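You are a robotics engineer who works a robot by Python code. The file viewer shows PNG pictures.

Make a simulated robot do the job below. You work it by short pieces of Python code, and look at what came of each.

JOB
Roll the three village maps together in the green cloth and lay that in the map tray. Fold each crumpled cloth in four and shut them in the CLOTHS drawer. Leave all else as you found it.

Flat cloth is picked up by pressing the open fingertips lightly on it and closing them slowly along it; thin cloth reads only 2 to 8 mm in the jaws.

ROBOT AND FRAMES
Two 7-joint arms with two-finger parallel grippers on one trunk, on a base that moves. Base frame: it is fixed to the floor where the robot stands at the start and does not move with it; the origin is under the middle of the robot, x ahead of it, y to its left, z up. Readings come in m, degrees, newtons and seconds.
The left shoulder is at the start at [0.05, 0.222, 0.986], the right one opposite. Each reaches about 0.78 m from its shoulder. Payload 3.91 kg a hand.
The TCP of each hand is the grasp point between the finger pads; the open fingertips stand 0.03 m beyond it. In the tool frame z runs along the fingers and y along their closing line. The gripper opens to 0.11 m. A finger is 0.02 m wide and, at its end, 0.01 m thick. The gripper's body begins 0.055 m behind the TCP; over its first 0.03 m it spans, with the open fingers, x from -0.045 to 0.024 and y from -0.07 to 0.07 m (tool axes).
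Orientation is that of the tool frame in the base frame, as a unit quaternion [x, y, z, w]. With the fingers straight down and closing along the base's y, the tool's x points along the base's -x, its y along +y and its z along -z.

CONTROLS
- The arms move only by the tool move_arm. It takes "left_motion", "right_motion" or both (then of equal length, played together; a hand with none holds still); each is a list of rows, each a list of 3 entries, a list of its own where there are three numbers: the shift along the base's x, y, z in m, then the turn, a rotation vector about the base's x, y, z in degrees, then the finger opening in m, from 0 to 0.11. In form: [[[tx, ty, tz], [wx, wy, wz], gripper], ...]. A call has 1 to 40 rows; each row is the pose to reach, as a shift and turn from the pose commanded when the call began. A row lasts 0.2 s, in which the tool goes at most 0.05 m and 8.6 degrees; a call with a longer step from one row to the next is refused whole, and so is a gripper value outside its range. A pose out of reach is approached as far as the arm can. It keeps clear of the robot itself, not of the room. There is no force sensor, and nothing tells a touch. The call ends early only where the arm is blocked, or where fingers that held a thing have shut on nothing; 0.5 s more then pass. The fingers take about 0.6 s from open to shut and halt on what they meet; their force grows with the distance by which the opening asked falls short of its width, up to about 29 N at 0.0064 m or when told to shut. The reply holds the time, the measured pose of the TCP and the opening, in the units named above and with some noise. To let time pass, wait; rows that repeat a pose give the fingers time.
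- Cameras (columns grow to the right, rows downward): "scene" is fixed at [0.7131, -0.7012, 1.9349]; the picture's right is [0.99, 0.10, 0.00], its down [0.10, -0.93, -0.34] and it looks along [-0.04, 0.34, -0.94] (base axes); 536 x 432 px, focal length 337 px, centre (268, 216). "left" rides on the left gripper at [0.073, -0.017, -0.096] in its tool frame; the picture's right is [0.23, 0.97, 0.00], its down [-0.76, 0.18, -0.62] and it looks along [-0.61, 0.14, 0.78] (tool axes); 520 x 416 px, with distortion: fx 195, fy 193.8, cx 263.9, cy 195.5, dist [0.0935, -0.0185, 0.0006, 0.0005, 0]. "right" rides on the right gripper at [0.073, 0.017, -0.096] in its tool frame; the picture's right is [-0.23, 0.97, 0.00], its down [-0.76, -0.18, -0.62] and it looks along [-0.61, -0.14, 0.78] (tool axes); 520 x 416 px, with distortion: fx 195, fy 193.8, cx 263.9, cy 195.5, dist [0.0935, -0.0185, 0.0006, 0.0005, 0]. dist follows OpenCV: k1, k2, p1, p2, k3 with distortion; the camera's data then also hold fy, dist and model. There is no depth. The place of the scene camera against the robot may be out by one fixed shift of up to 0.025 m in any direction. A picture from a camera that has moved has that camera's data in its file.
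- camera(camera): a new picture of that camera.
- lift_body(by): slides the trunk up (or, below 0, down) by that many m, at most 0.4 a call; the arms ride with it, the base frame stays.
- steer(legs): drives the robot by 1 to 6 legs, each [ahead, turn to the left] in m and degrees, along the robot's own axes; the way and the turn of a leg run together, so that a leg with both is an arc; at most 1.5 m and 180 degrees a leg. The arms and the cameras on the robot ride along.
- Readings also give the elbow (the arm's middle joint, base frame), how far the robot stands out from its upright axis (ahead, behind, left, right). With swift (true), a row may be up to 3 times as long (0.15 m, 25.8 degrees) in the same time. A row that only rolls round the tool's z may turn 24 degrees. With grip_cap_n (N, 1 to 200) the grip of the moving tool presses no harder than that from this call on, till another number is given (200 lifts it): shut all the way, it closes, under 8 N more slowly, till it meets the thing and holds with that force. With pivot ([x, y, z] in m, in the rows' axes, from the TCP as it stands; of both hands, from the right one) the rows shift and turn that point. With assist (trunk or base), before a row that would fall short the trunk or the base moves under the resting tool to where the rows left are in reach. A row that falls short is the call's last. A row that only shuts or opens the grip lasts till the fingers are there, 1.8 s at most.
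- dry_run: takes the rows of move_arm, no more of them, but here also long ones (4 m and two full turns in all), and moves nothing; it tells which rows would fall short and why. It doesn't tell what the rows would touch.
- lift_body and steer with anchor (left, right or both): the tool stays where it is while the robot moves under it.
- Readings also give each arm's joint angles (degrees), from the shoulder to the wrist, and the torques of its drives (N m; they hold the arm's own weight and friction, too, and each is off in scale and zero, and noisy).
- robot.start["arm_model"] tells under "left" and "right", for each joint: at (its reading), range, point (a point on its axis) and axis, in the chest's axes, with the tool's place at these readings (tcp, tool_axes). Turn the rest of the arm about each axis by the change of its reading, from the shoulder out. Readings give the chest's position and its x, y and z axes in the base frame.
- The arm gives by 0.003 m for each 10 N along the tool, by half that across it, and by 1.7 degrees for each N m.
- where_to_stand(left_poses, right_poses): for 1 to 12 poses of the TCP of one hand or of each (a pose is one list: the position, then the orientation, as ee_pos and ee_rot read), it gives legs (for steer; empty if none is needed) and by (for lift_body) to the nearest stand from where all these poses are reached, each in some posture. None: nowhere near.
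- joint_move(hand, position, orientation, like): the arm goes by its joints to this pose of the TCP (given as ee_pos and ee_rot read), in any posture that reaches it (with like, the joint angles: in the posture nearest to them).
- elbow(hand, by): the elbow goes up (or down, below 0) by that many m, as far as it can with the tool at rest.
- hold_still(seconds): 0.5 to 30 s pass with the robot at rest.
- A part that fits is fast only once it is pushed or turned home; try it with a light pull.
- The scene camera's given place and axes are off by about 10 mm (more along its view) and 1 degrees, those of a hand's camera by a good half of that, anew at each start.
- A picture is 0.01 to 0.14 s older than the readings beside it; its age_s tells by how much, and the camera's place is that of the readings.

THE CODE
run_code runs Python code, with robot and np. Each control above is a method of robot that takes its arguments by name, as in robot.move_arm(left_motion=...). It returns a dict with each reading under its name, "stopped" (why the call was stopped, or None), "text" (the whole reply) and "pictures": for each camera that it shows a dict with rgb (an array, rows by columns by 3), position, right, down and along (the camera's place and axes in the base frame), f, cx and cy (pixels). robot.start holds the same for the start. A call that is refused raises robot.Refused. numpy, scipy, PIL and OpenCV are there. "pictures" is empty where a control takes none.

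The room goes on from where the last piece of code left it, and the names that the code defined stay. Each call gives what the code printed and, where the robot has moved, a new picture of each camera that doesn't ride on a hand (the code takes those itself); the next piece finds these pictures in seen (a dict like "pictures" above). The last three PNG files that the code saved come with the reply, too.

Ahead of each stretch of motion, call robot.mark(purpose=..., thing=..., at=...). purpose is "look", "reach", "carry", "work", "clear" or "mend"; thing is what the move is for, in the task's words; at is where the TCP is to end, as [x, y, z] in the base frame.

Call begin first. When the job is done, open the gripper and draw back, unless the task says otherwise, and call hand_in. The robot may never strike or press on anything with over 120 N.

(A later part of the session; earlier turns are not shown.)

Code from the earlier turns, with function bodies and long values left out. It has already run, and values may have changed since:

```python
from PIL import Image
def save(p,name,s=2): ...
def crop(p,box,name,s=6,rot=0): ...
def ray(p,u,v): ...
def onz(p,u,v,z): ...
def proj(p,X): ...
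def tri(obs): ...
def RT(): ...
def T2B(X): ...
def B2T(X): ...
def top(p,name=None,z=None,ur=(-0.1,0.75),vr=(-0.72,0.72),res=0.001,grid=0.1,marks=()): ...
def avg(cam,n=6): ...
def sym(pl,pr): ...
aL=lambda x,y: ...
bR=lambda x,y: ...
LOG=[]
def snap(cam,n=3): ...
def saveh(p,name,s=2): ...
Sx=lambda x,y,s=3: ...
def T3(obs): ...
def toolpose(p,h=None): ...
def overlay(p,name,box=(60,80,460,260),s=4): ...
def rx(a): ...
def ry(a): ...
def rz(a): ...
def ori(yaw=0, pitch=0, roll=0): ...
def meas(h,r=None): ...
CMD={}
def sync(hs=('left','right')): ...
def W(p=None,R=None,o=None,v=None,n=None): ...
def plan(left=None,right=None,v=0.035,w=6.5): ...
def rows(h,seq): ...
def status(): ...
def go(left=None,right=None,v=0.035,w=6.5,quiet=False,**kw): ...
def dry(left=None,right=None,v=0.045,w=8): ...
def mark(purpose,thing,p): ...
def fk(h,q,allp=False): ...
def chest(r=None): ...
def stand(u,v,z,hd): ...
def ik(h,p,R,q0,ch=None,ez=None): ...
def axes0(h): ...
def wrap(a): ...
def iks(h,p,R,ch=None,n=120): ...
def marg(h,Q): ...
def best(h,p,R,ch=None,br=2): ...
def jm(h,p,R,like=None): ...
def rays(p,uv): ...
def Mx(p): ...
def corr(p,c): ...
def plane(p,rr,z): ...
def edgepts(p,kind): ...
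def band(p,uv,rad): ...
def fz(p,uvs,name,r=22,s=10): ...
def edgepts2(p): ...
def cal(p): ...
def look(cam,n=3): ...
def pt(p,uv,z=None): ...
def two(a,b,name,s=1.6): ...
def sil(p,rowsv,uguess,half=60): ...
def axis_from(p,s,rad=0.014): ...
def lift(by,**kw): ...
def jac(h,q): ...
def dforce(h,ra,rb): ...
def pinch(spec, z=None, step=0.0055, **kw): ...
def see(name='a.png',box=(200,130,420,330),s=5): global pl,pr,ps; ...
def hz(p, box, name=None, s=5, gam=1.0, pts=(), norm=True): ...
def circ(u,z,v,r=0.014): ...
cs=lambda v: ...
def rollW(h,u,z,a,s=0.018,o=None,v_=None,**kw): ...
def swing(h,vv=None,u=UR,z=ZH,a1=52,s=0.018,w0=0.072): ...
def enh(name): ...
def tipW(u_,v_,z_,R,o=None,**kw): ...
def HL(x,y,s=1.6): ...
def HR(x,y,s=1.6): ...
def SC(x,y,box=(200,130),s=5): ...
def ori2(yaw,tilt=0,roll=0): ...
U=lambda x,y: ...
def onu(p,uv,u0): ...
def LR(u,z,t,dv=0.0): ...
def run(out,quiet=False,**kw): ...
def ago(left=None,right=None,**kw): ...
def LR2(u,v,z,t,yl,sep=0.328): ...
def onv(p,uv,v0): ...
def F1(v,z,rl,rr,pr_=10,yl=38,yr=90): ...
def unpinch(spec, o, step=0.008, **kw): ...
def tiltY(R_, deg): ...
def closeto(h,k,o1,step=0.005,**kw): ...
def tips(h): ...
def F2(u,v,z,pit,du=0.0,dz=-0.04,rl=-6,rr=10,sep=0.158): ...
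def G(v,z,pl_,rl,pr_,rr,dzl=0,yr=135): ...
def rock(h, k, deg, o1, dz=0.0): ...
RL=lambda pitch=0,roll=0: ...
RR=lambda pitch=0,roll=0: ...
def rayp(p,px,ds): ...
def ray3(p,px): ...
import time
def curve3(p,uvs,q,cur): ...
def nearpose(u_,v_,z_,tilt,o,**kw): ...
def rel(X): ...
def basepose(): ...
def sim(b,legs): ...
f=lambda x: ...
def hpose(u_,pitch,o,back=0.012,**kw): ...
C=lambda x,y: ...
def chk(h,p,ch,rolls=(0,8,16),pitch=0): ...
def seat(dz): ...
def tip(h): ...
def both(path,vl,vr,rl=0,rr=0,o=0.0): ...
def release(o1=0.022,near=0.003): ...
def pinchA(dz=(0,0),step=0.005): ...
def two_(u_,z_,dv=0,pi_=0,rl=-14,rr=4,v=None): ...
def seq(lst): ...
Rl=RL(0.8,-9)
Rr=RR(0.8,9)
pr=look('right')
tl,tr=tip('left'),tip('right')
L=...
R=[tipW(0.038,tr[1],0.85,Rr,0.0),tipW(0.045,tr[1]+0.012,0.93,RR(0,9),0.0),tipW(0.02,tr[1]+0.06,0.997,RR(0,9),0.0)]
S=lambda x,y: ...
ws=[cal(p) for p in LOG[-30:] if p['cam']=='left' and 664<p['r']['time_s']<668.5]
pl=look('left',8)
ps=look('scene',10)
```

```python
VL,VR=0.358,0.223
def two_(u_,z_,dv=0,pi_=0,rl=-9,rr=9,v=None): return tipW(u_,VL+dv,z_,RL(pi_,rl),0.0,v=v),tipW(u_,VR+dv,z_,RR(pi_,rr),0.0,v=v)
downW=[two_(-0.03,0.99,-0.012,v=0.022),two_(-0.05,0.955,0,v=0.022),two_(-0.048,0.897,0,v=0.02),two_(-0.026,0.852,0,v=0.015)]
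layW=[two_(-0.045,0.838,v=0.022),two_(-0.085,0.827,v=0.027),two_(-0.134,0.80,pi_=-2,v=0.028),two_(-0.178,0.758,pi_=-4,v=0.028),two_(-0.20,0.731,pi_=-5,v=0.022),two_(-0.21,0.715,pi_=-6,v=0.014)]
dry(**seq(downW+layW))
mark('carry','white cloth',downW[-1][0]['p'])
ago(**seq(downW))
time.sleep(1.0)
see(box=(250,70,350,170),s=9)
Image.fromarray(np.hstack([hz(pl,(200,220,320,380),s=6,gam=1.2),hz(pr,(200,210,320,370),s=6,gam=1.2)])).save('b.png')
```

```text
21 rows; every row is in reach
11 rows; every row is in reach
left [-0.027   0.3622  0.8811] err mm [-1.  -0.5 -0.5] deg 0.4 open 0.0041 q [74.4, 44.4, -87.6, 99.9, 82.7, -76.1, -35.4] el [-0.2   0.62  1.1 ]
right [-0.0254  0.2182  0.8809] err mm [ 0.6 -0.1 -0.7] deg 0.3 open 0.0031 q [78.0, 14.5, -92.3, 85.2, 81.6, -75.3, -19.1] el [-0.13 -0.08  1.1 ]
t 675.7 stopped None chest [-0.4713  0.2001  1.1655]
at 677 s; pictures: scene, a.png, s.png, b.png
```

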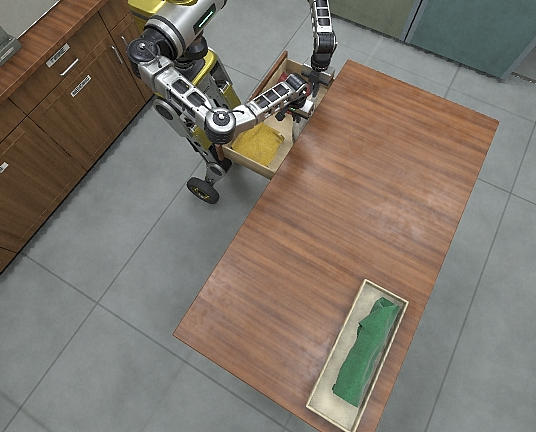

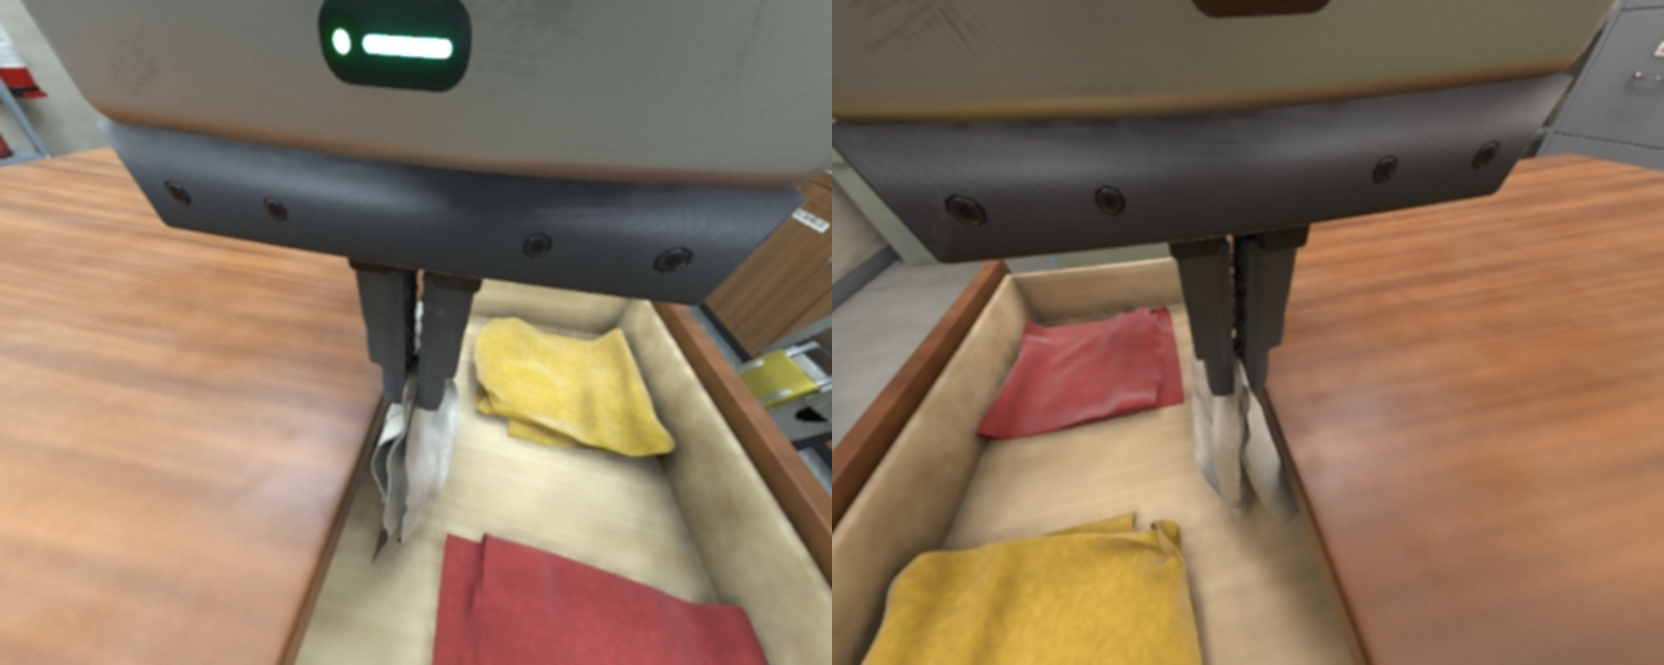

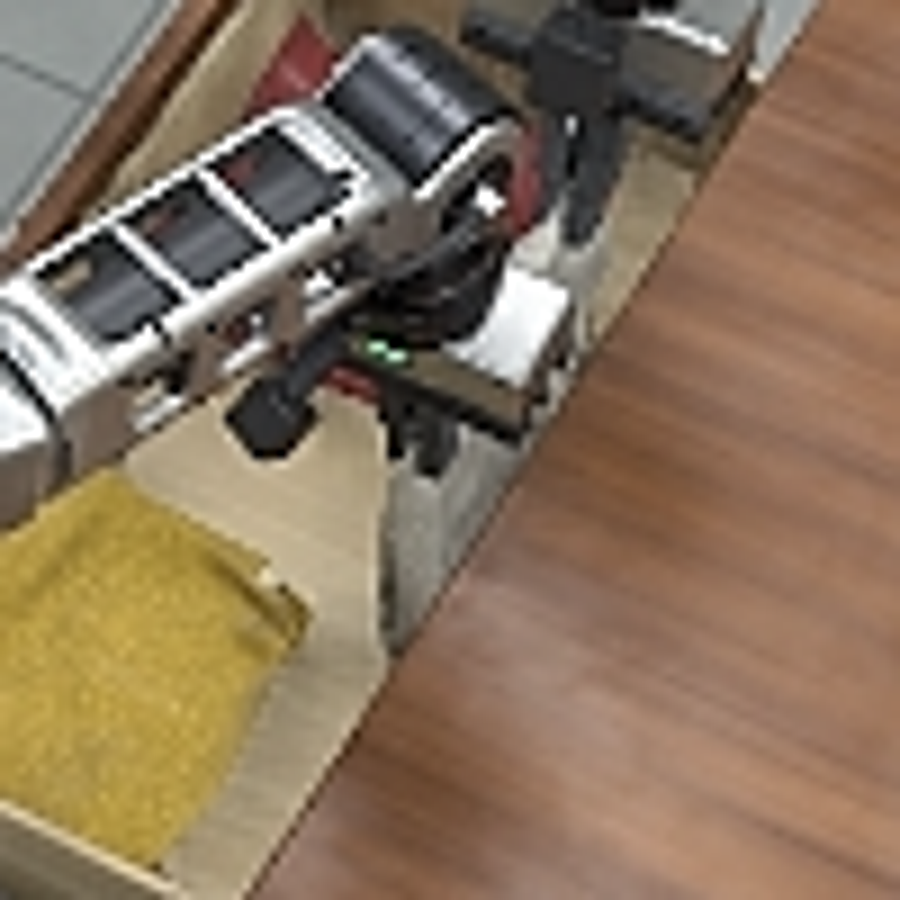

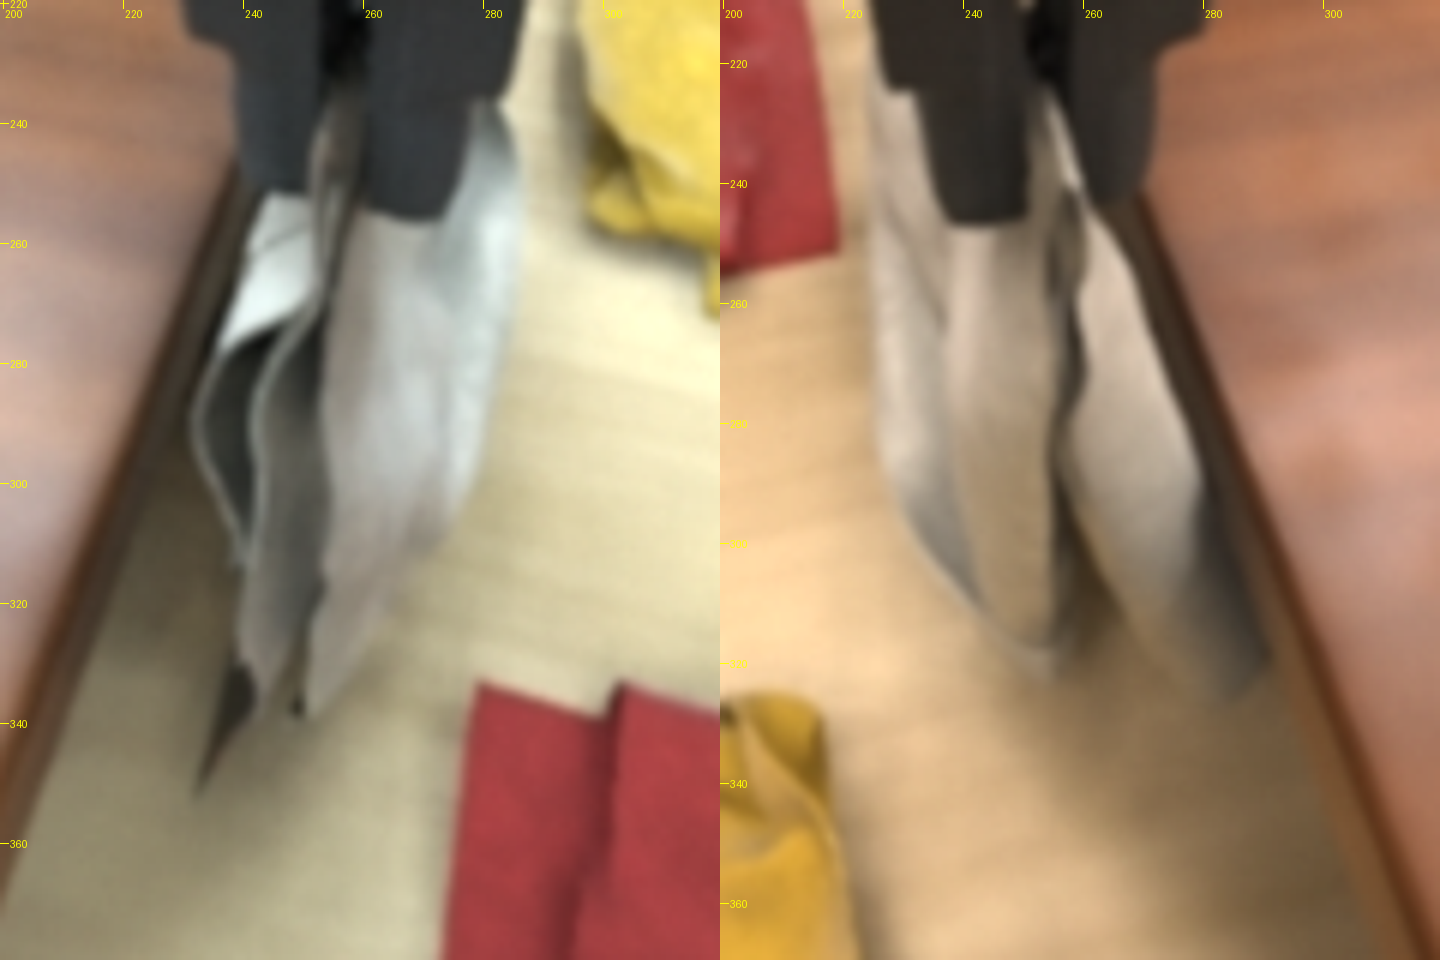

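```python
layW=[two_(-0.033,0.840,v=0.014),two_(-0.064,0.830,v=0.024),two_(-0.11,0.808,pi_=-2,v=0.028),two_(-0.16,0.768,pi_=-4,v=0.028),two_(-0.188,0.735,pi_=-5,v=0.022),two_(-0.20,0.714,pi_=-6,v=0.014)]
mark('carry','white cloth',layW[-1][0]['p'])
ago(**seq(layW))
see(box=(235,60,335,160),s=10)
Image.fromarray(np.hstack([hz(pl,(40,150,300,310),s=4,gam=2),hz(pr,(220,140,480,300),s=4,gam=1.5)])).save('b.png')
```

```text
11 rows; every row is in reach
left [-0.1979  0.3623  0.743 ] err mm [-1.  -0.4 -0.5] deg 0.2 open 0.0041 q [53.6, 51.5, -99.2, 116.9, 59.6, -62.3, -18.4] el [-0.26  0.64  1.04]
right [-0.1964  0.2188  0.7429] err mm [ 0.5  0.5 -0.6] deg 0.3 open 0.0031 q [60.6, 16.1, -106.3, 102.0, 61.6, -65.2, 3.5] el [-0.17 -0.09  1.02]
t 679.6 stopped None chest [-0.4713  0.2003  1.1655]
at 680 s; pictures: scene, a.png, s.png
```

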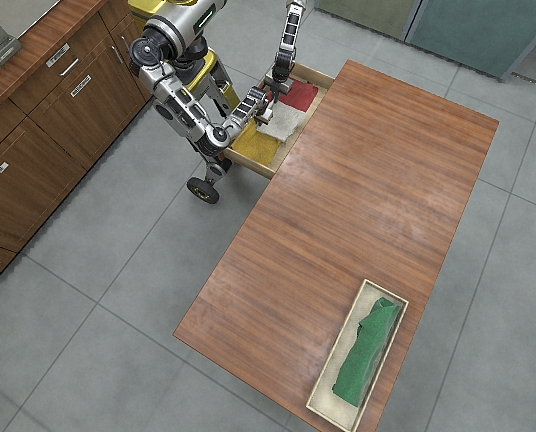

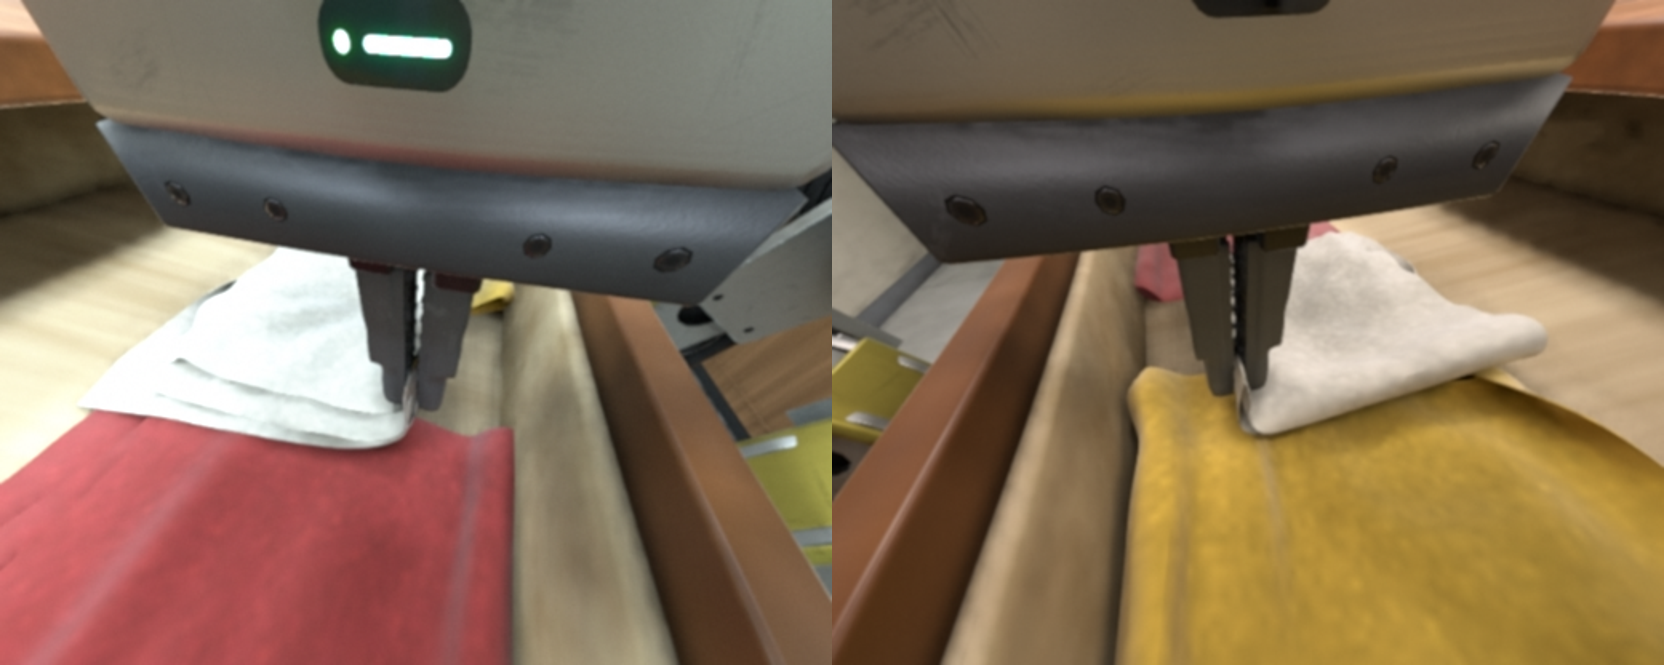

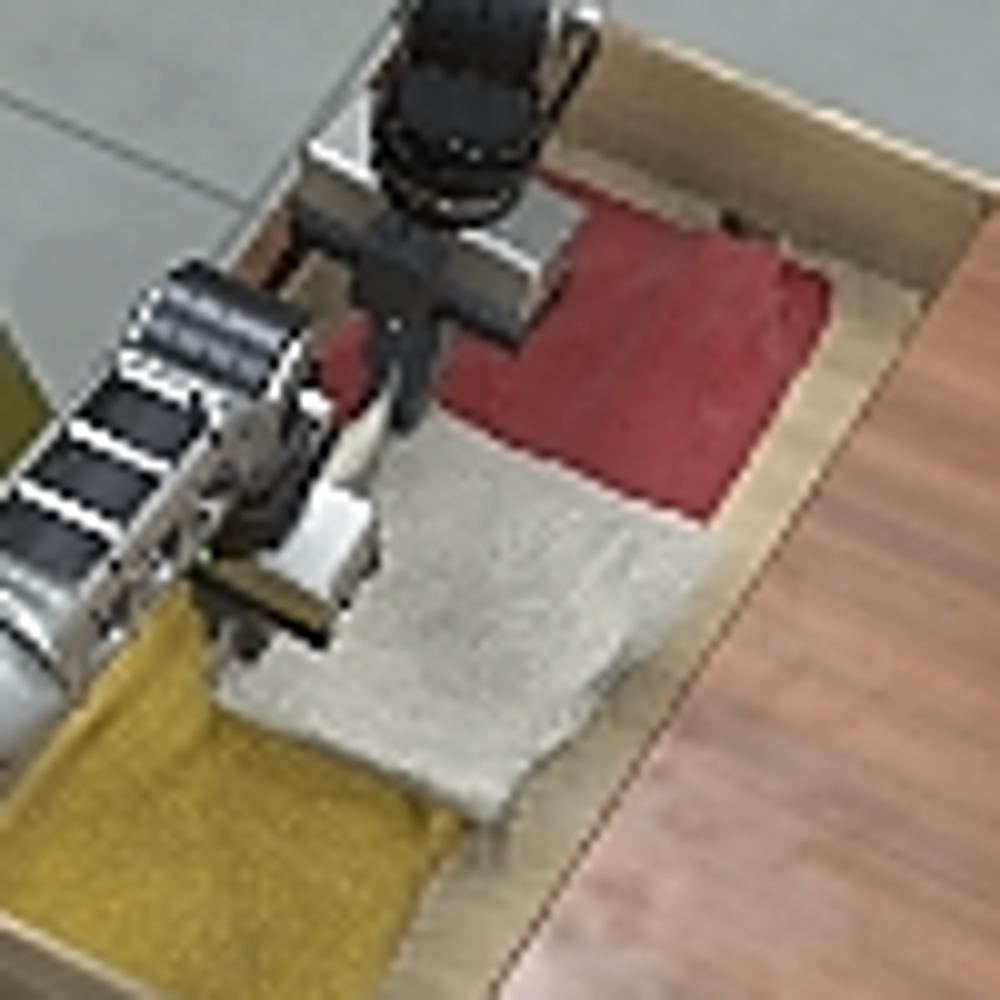

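```python
pl=look('left',8)
hz(pl,(35,150,270,300),'c.png',s=6,gam=3.5)
for n,a,z in [('longest',(50,253),0.692),('mid',(98,246),0.696),('top',(109,225),0.702)]: print(n,pt(pl,U(*a),z))
print('far tube',pt(pr,U((1545-832)/1.6,345/1.6),0.715))
```

```text
longest [-0.0651  0.3973  0.692 ]
mid [-0.09    0.3857  0.696 ]
top [-0.0875  0.3704  0.702 ]
far tube [-0.0791  0.1956  0.715 ]
at 680 s; pictures: c.png
```

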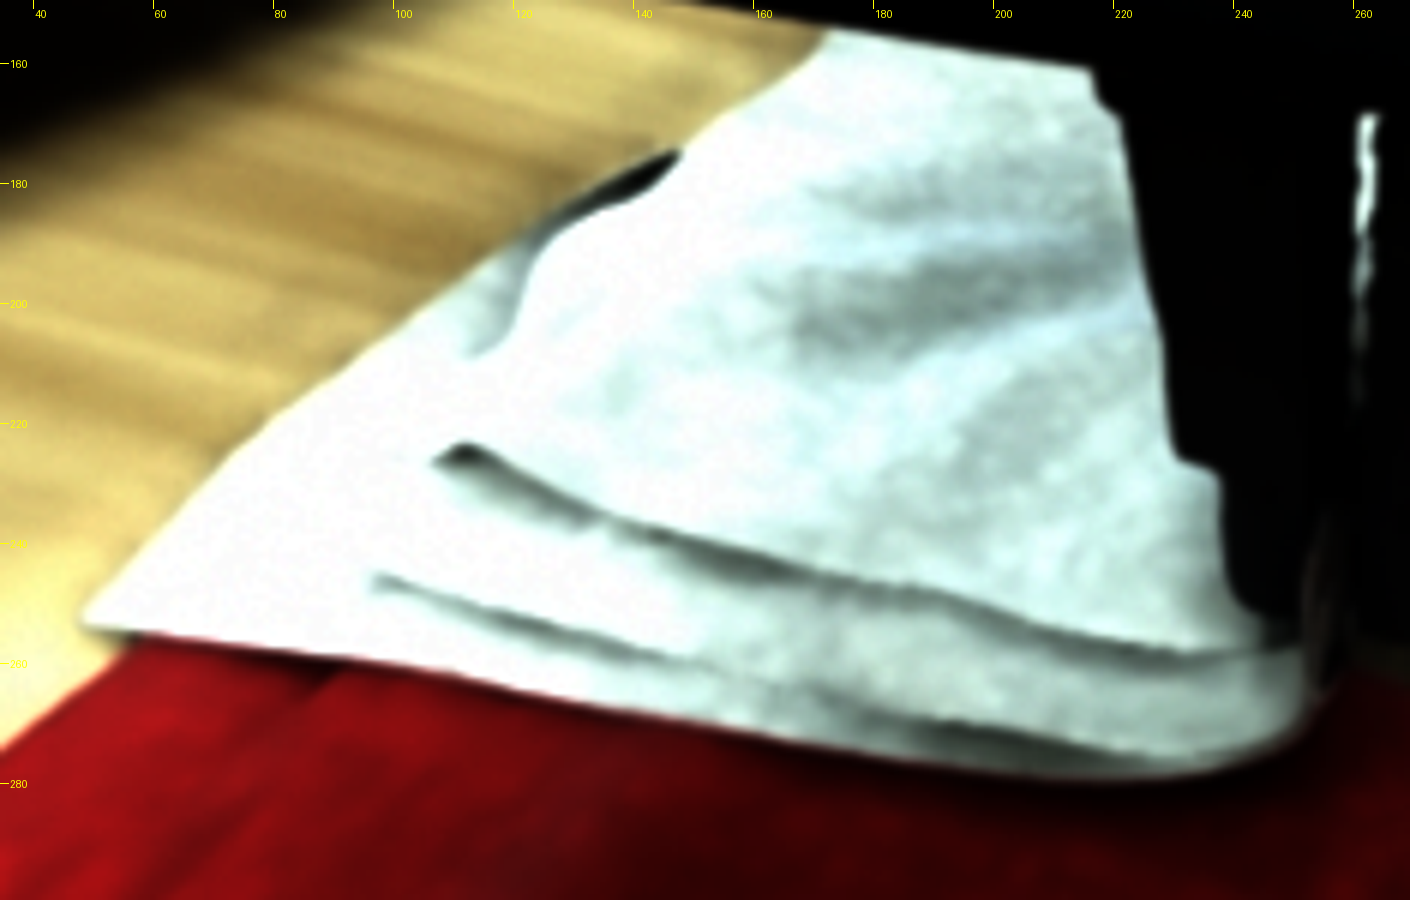

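```python
mark('clear','white cloth',[-0.20,0.362,0.80])
release(o1=0.026,near=0.015)
pL,pR=CMD['left'][0].copy(),CMD['right'][0].copy()
pre=tipW(-0.305,0.46,0.80,RL(6,0),0.0)
L=[W(pL+[0.0,0,0.045],RL(-6,-9),0.026,v=0.018),W(np.array([-0.24,0.41,0.84]),RL(0,-4),0.016),pre]
R=[W(pR+[0.0,0,0.045],RR(-6,9),0.026),W(np.array([-0.20,0.13,0.86]),RR(-2,4),0.06),W(np.array([-0.21,-0.03,0.92]),RR(0,0),0.10)]
push=[tipW(-0.300,0.46,0.735,RL(10,0),0.0,v=0.022),tipW(-0.25,0.46,0.727,RL(20,0),0.0,v=0.014),tipW(-0.13,0.46,0.72,RL(46,0),0.0,v=0.022),tipW(-0.03,0.46,0.714,RL(66,0),0.0,v=0.018),tipW(0.014,0.46,0.712,RL(68,0),0.0,v=0.009)]
dry(left=L+push)
mark('reach','CLOTHS drawer front',pre['p'])
ago(left=L,right=R,v=0.038)
see(box=(205,35,355,195),s=7)
```

```text
32 rows; left hand would fall short: row 6, 7, 8, 9, 10 (row 6: joint 4 at its end (1 is at the shoulder); short by 0.038 m and 3.0 degrees; another posture of the arm reaches the last pose; with assist the robot looks for a place from which the rows are in reach)
10 rows; left hand would fall short: row 7, 8, 9, 10 (row 7: joint 4 at its end (1 is at the shoulder); short by 0.019 m and 2.0 degrees; the last pose is in reach with the trunk moved by 0.05 m; with assist the robot looks for a place from which the rows are in reach)
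Traceback (most recent call last):
  File "code315", line 10, in <module>
    ago(left=L,right=R,v=0.038)
    ~~~^^^^^^^^^^^^^^^^^^^^^^^^
  File "code111", line 15, in ago
    if 'every row' not in r['text']: raise RuntimeError('reach')
                                     ^^^^^^^^^^^^^^^^^^^^^^^^^^^
RuntimeError: reach
at 681 s; pictures: scene
```

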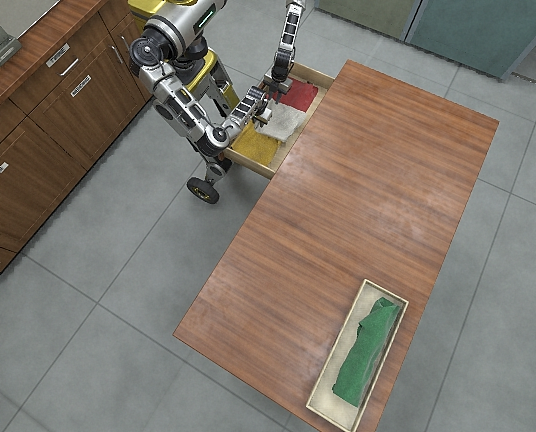

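```python
def mk(vv,ro):
    pre=tipW(-0.303,vv,0.795,RL(4,ro),0.0)
    L=[W(pL+[0.0,0,0.045],RL(-6,-9),0.026,v=0.018),W(np.array([-0.225,0.44,0.835]),RL(-2,ro),0.016),pre]
    push=[tipW(-0.300,vv,0.738,RL(8,ro),0.0,v=0.022),tipW(-0.25,vv,0.728,RL(18,ro),0.0,v=0.014),tipW(-0.13,vv,0.72,RL(45,ro/2),0.0,v=0.022),tipW(-0.03,vv,0.714,RL(66,0),0.0,v=0.018),tipW(0.014,vv,0.712,RL(68,0),0.0,v=0.009)]
    return L,push
for vv,ro in [(0.49,-12),(0.51,-14),(0.53,-14)]:
    L,push=mk(vv,ro); print(vv,ro); dry(left=L+push)
```

```text
0.49 -12
34 rows; every row is in reach
0.51 -14
35 rows; every row is in reach
0.53 -14
35 rows; every row is in reach
at 681 s; pictures: scene
```

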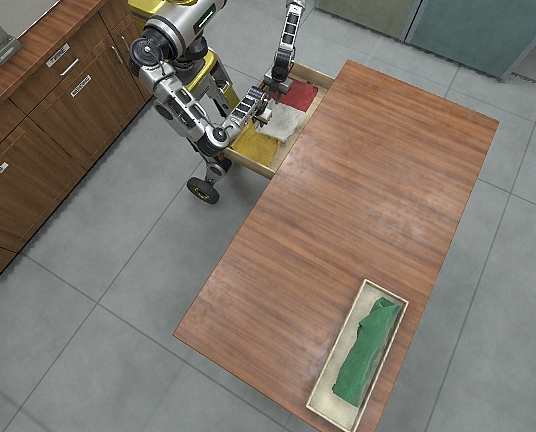

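```python
L,push=mk(0.505,-14)
mark('reach','CLOTHS drawer front',L[-1]['p'])
ago(left=L,right=R,v=0.038)
see(box=(205,35,355,195),s=7)
top(ps,'t.png',z=0.695,ur=(-0.32,0.02),vr=(-0.02,0.62),res=0.0005,grid=0.05);
```

```text
10 rows; every row is in reach
left [-0.3063  0.5124  0.8241] err mm [-1.3  0.1  0.1] deg 0.2 open 0.0000 q [52.5, 104.8, -106.9, 141.1, 58.2, -38.8, -48.0] el [-0.47  0.72  1.2 ]
right [-0.2086 -0.0299  0.9196] err mm [ 1.4  0.1 -0.4] deg 0.2 open 0.1001 q [86.5, 71.2, -102.2, 143.8, 76.7, -81.9, -16.2] el [-0.31 -0.3   1.16]
t 683.2 stopped None chest [-0.4715  0.2002  1.1664]
at 683 s; pictures: scene, a.png, s.png, t.png
```

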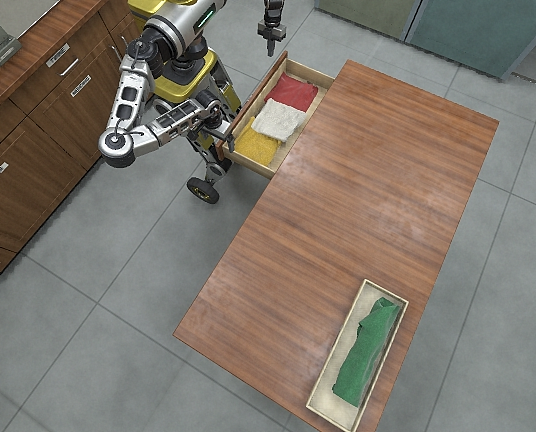

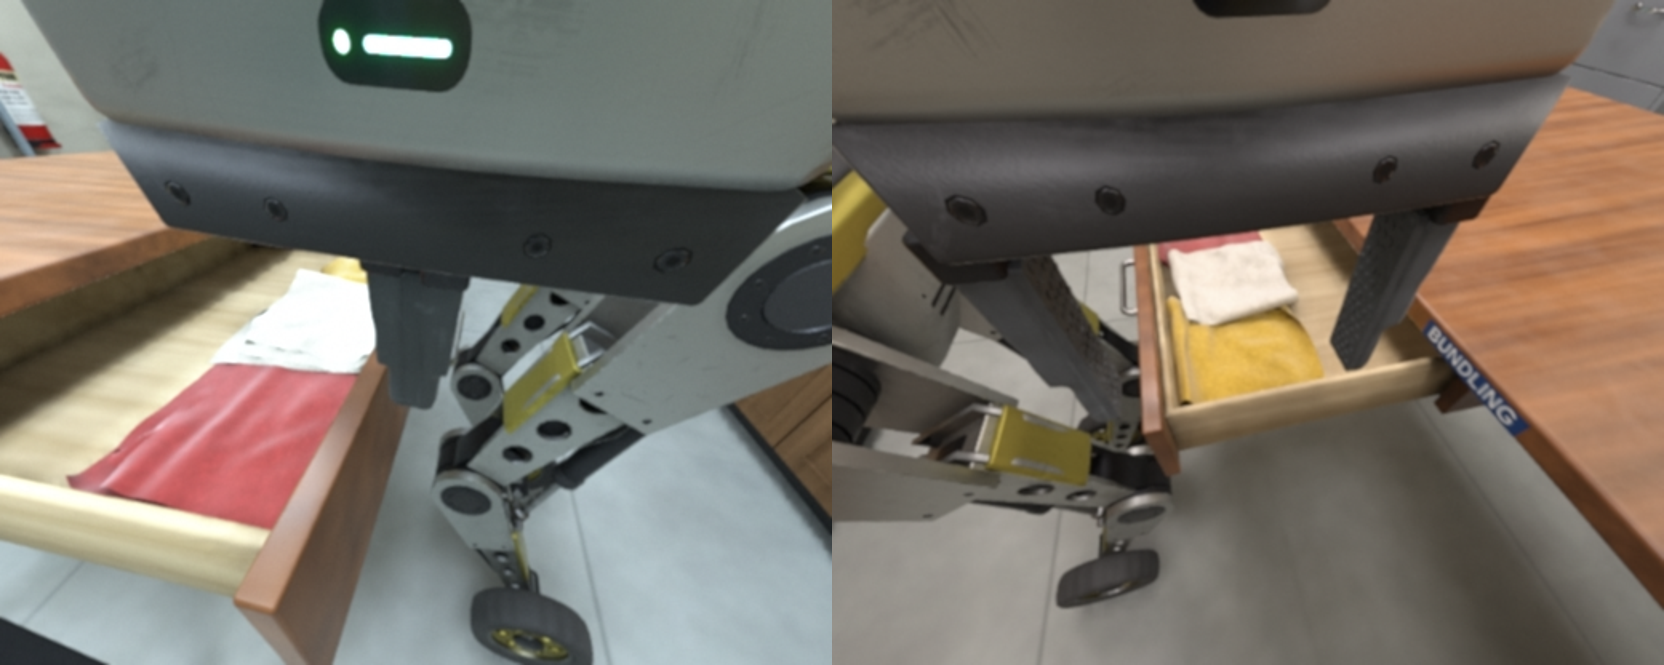

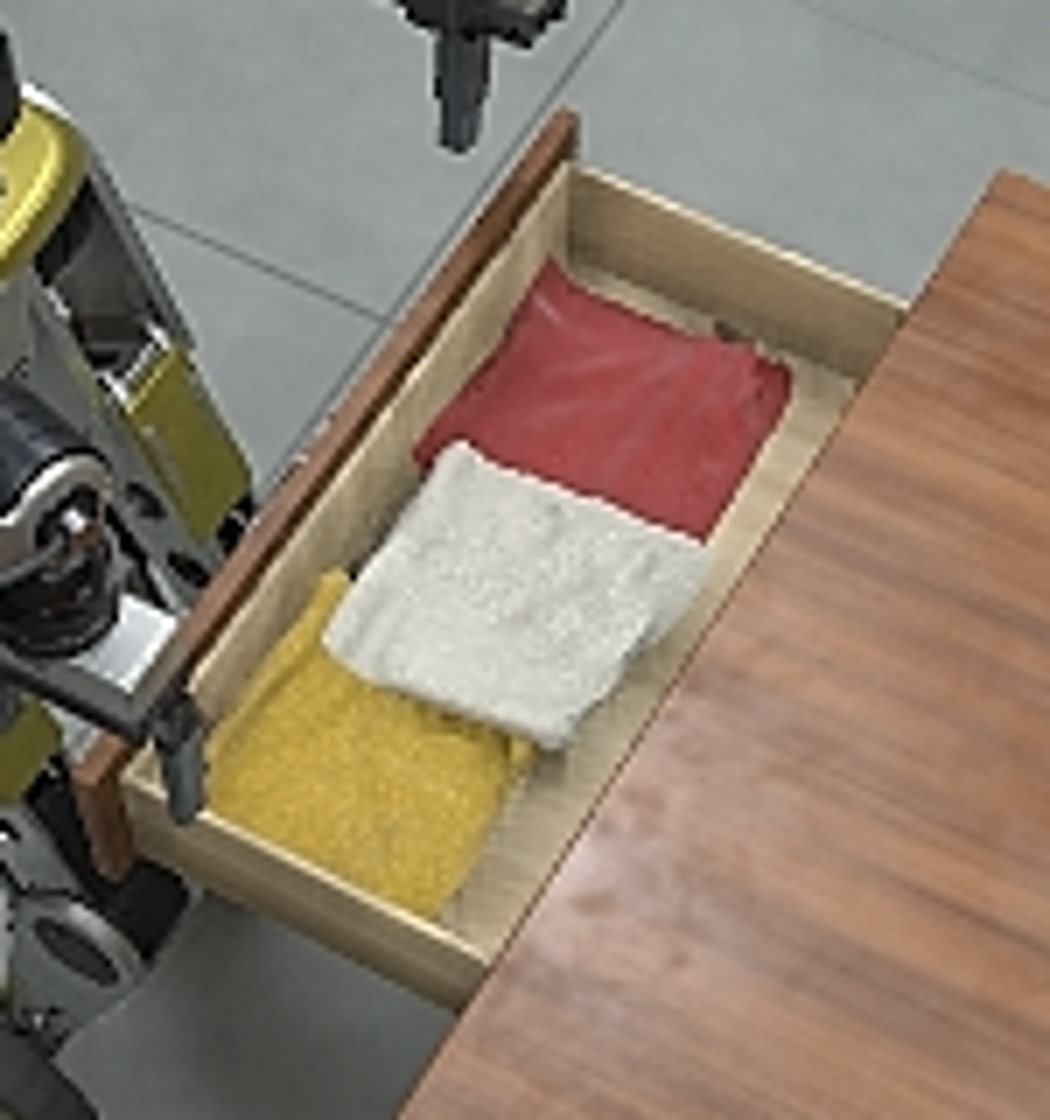

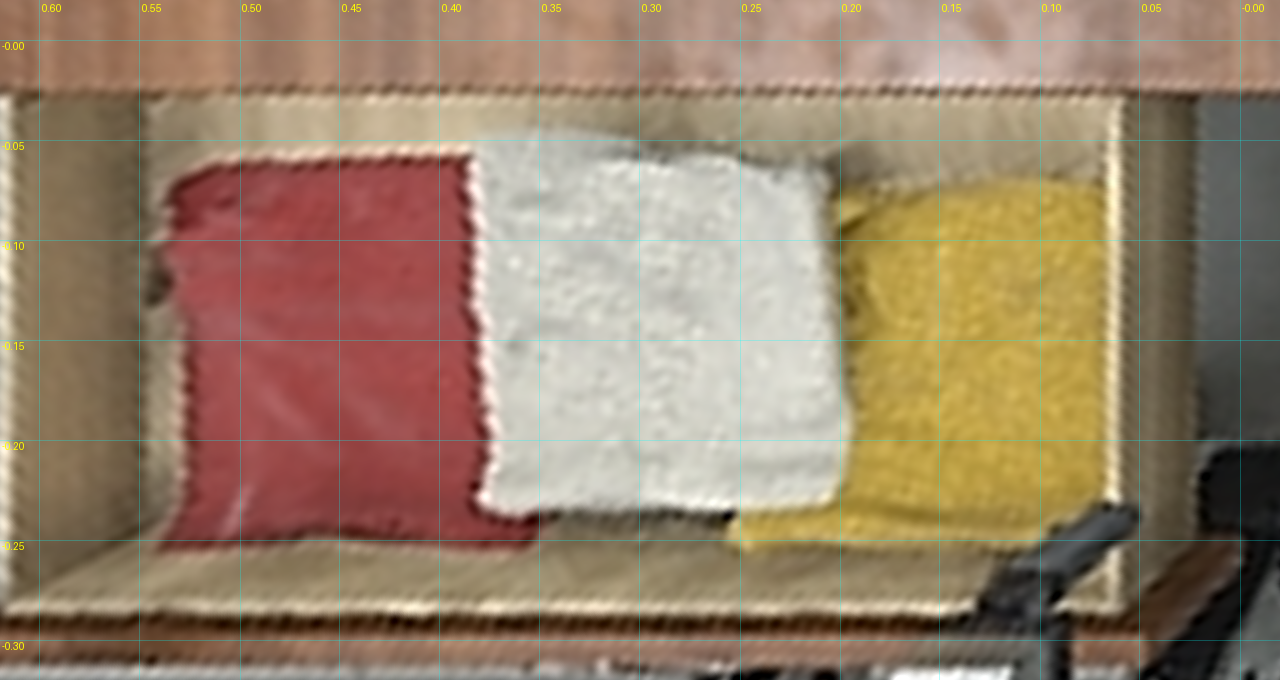

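```python
hi=T3([(pr,*U((1296-832)/1.6,293/1.6)),(ps,205+566/7-.5,35+738/7-.5)]); print('white far tube',hi)
fr=[pt(pl,U(a/1.6,b/1.6),0.768) for a,b in [(275,612),(387,368)]]; print('front outer top',fr)
assert hi[0][2]<0.752 and min(f[0] for f in fr)>-0.284
mark('work','CLOTHS drawer: push shut',push[-1]['p'])
ago(left=push); tips('left')
see(box=(230,35,380,195),s=6)
```

```text
white far tube (array([-0.0623,  0.2135,  0.7041]), [0.0011, 0.0011])
front outer top [array([-0.2756,  0.5861,  0.768 ]), array([-0.2765,  0.4629,  0.768 ])]
21 rows; every row is in reach
left [-0.0157  0.505   0.7235] err mm [-1.9 -0.   0.3] deg 0.4 open 0.0000 q [42.5, 53.5, -105.4, 89.2, -49.3, -53.9, 45.9] el [-0.3   0.65  1.02]
right [-0.2086 -0.0299  0.9196] err mm [ 1.4  0.1 -0.4] deg 0.2 open 0.1001 q [86.6, 71.2, -102.1, 143.9, 76.8, -82.1, -16.2] el [-0.31 -0.3   1.16]
t 687.8 stopped None chest [-0.4717  0.2001  1.1656]
left tilt deg (+y finger lower) -53.29 tilt x 0.02 +y tip [0.0137 0.505  0.7162] -y tip [0.0108 0.505  0.7088]
at 688 s; pictures: scene, a.png, s.png
```

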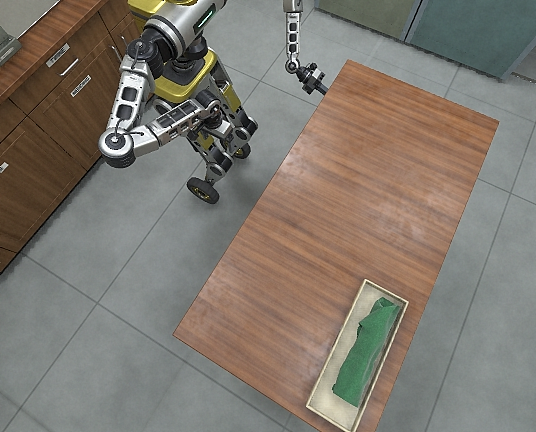

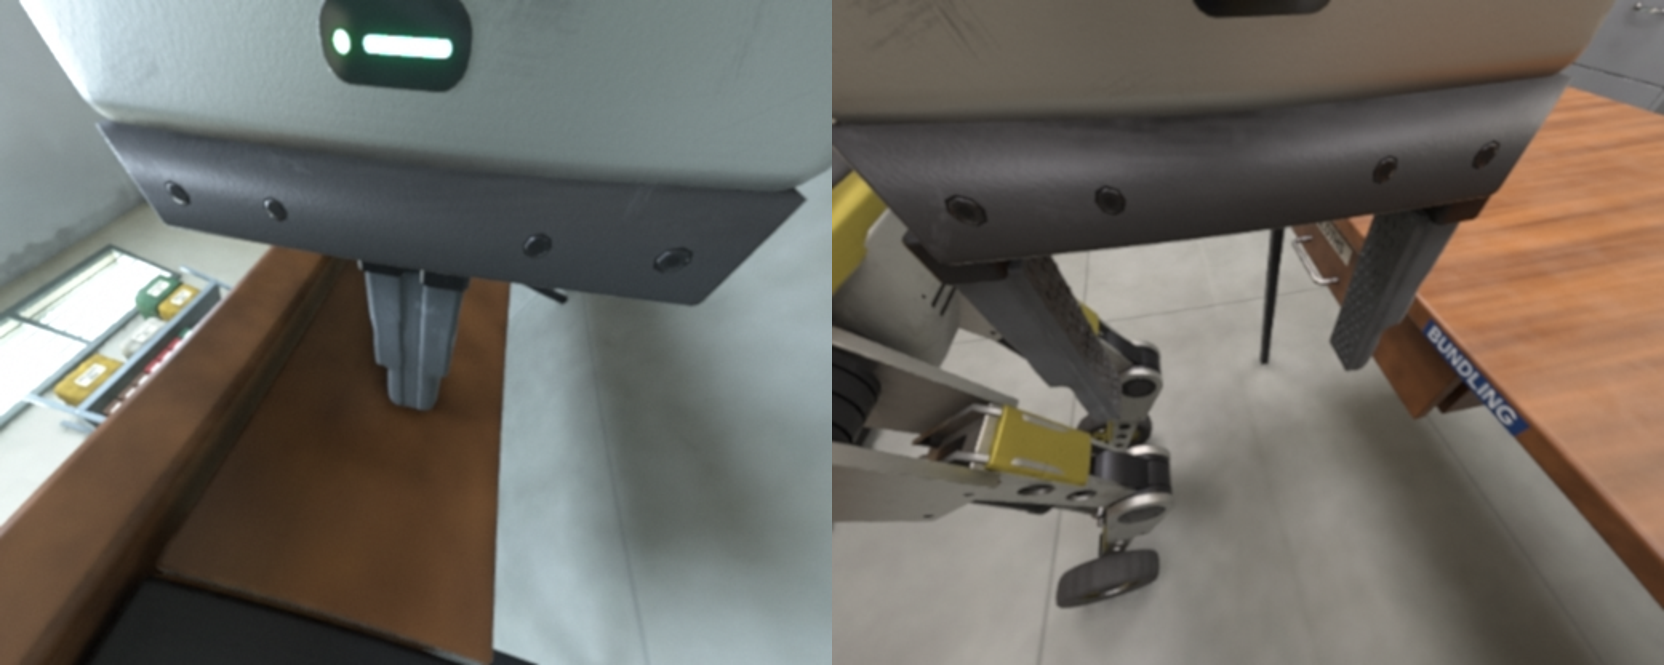

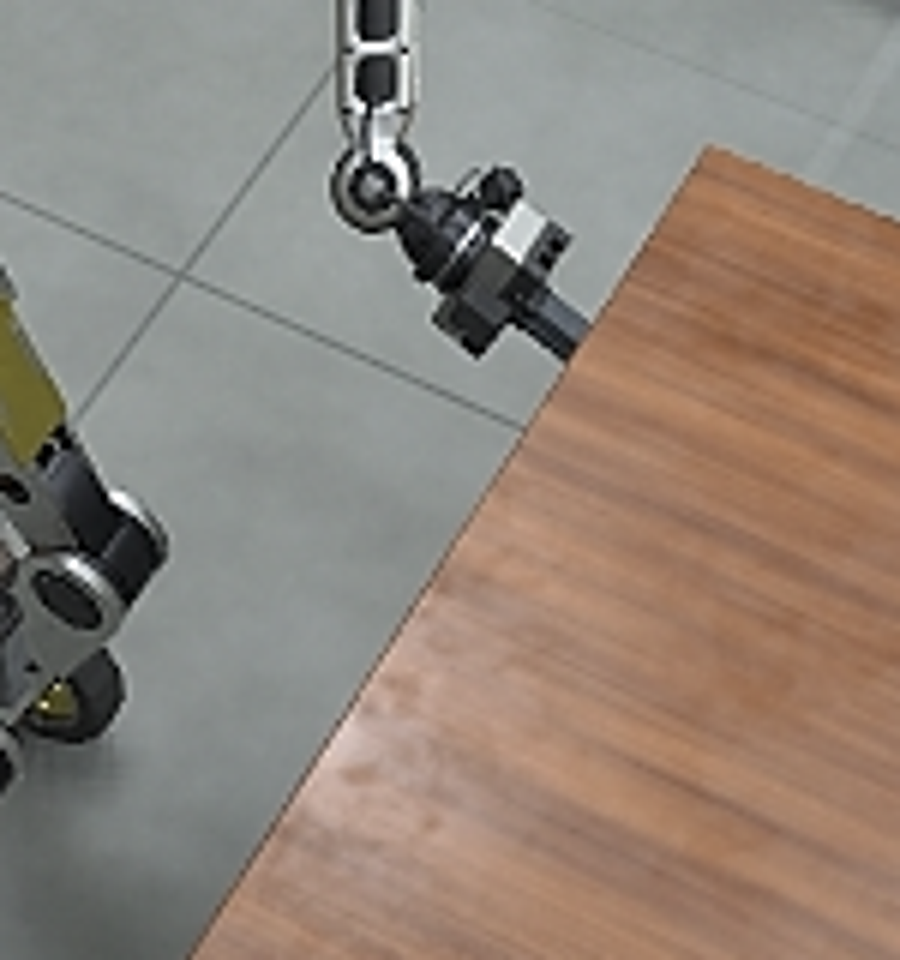

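```python
bar=np.array([[0.024,0.24,0.696],[-0.011,0.24,0.696],[-0.011,0.36,0.696],[0.024,0.36,0.696]])
pr=look('right',6)
hz(pr,(275,130,335,190),'a.png',s=15,pts=[bar])
hz(pr,(340,200,420,280),'b.png',s=11,pts=[np.array([[0.024,0.1,0.661],[0.024,0.014,0.661],[0.024,0.014,0.74]])])
```

```text
at 688 s; pictures: a.png, b.png
```

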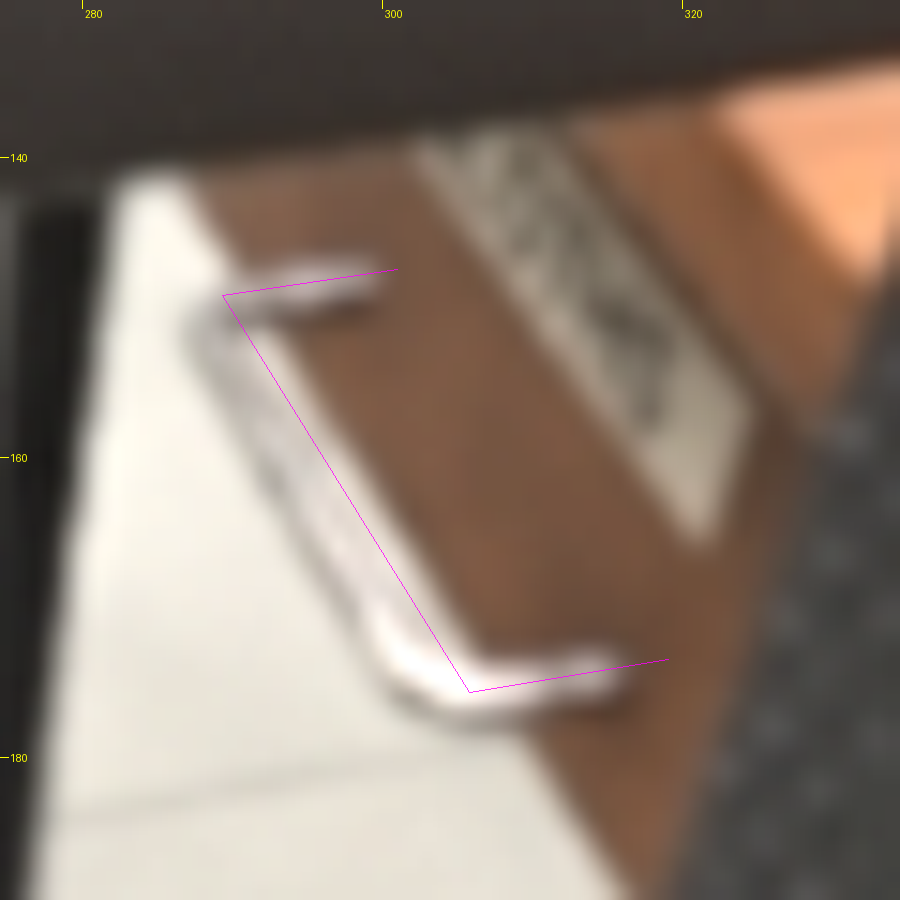

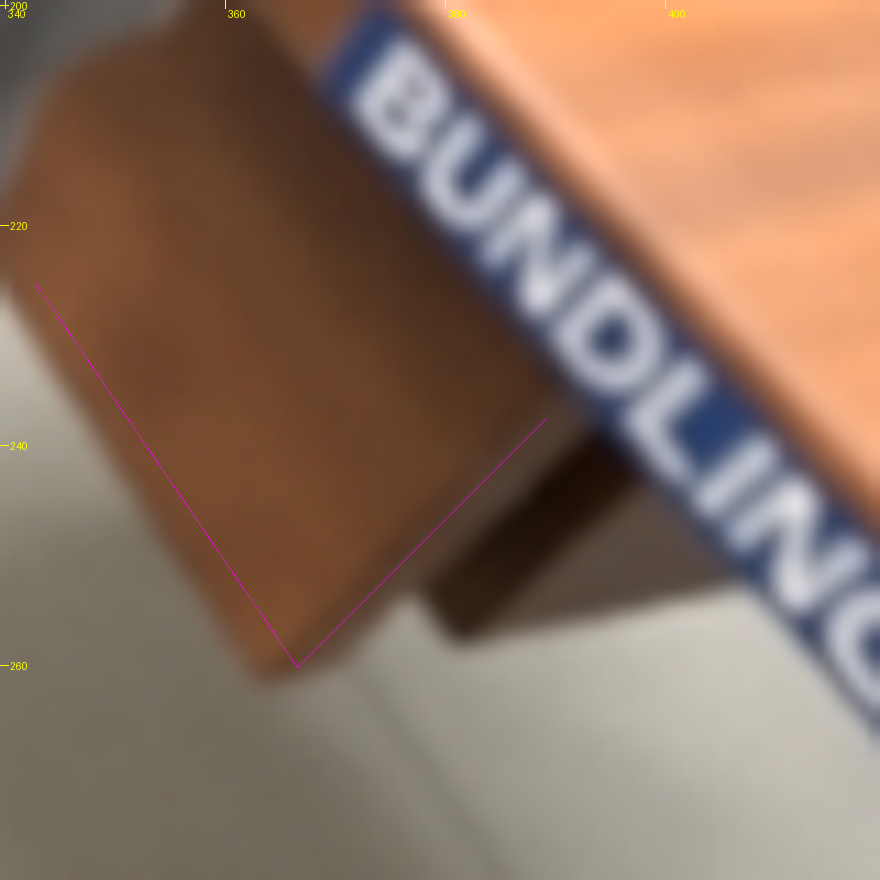

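```python
w=tipW(0.0235,0.505,0.712,RL(68,0),0.0,v=0.004)
mark('work','CLOTHS drawer: push shut',w['p'])
go(left=[w]); tips('left')
pr=look('right',6)
hz(pr,(275,130,335,190),'a.png',s=15,pts=[bar])
hz(pr,(340,200,420,280),'b.png',s=11,pts=[np.array([[0.024,0.1,0.661],[0.024,0.014,0.661],[0.024,0.014,0.74]])])
```

```text
left [-0.0104  0.5049  0.7232] err mm [-6.1 -0.1 -0. ] deg 0.2 open 0.0000 q [42.8, 53.0, -105.1, 88.3, -48.9, -52.9, 45.8] el [-0.29  0.65  1.02]
right [-0.2091 -0.0299  0.9197] err mm [ 0.9  0.1 -0.3] deg 0.2 open 0.1001 q [86.6, 71.2, -102.1, 143.9, 76.8, -82.1, -16.2] el [-0.31 -0.3   1.16]
t 688.5 stopped None chest [-0.4724  0.2     1.1657]
left tilt deg (+y finger lower) -53.19 tilt x -0.04 +y tip [0.0189 0.5049 0.7158] -y tip [0.0159 0.5049 0.7083]
at 689 s; pictures: scene, a.png, b.png
```

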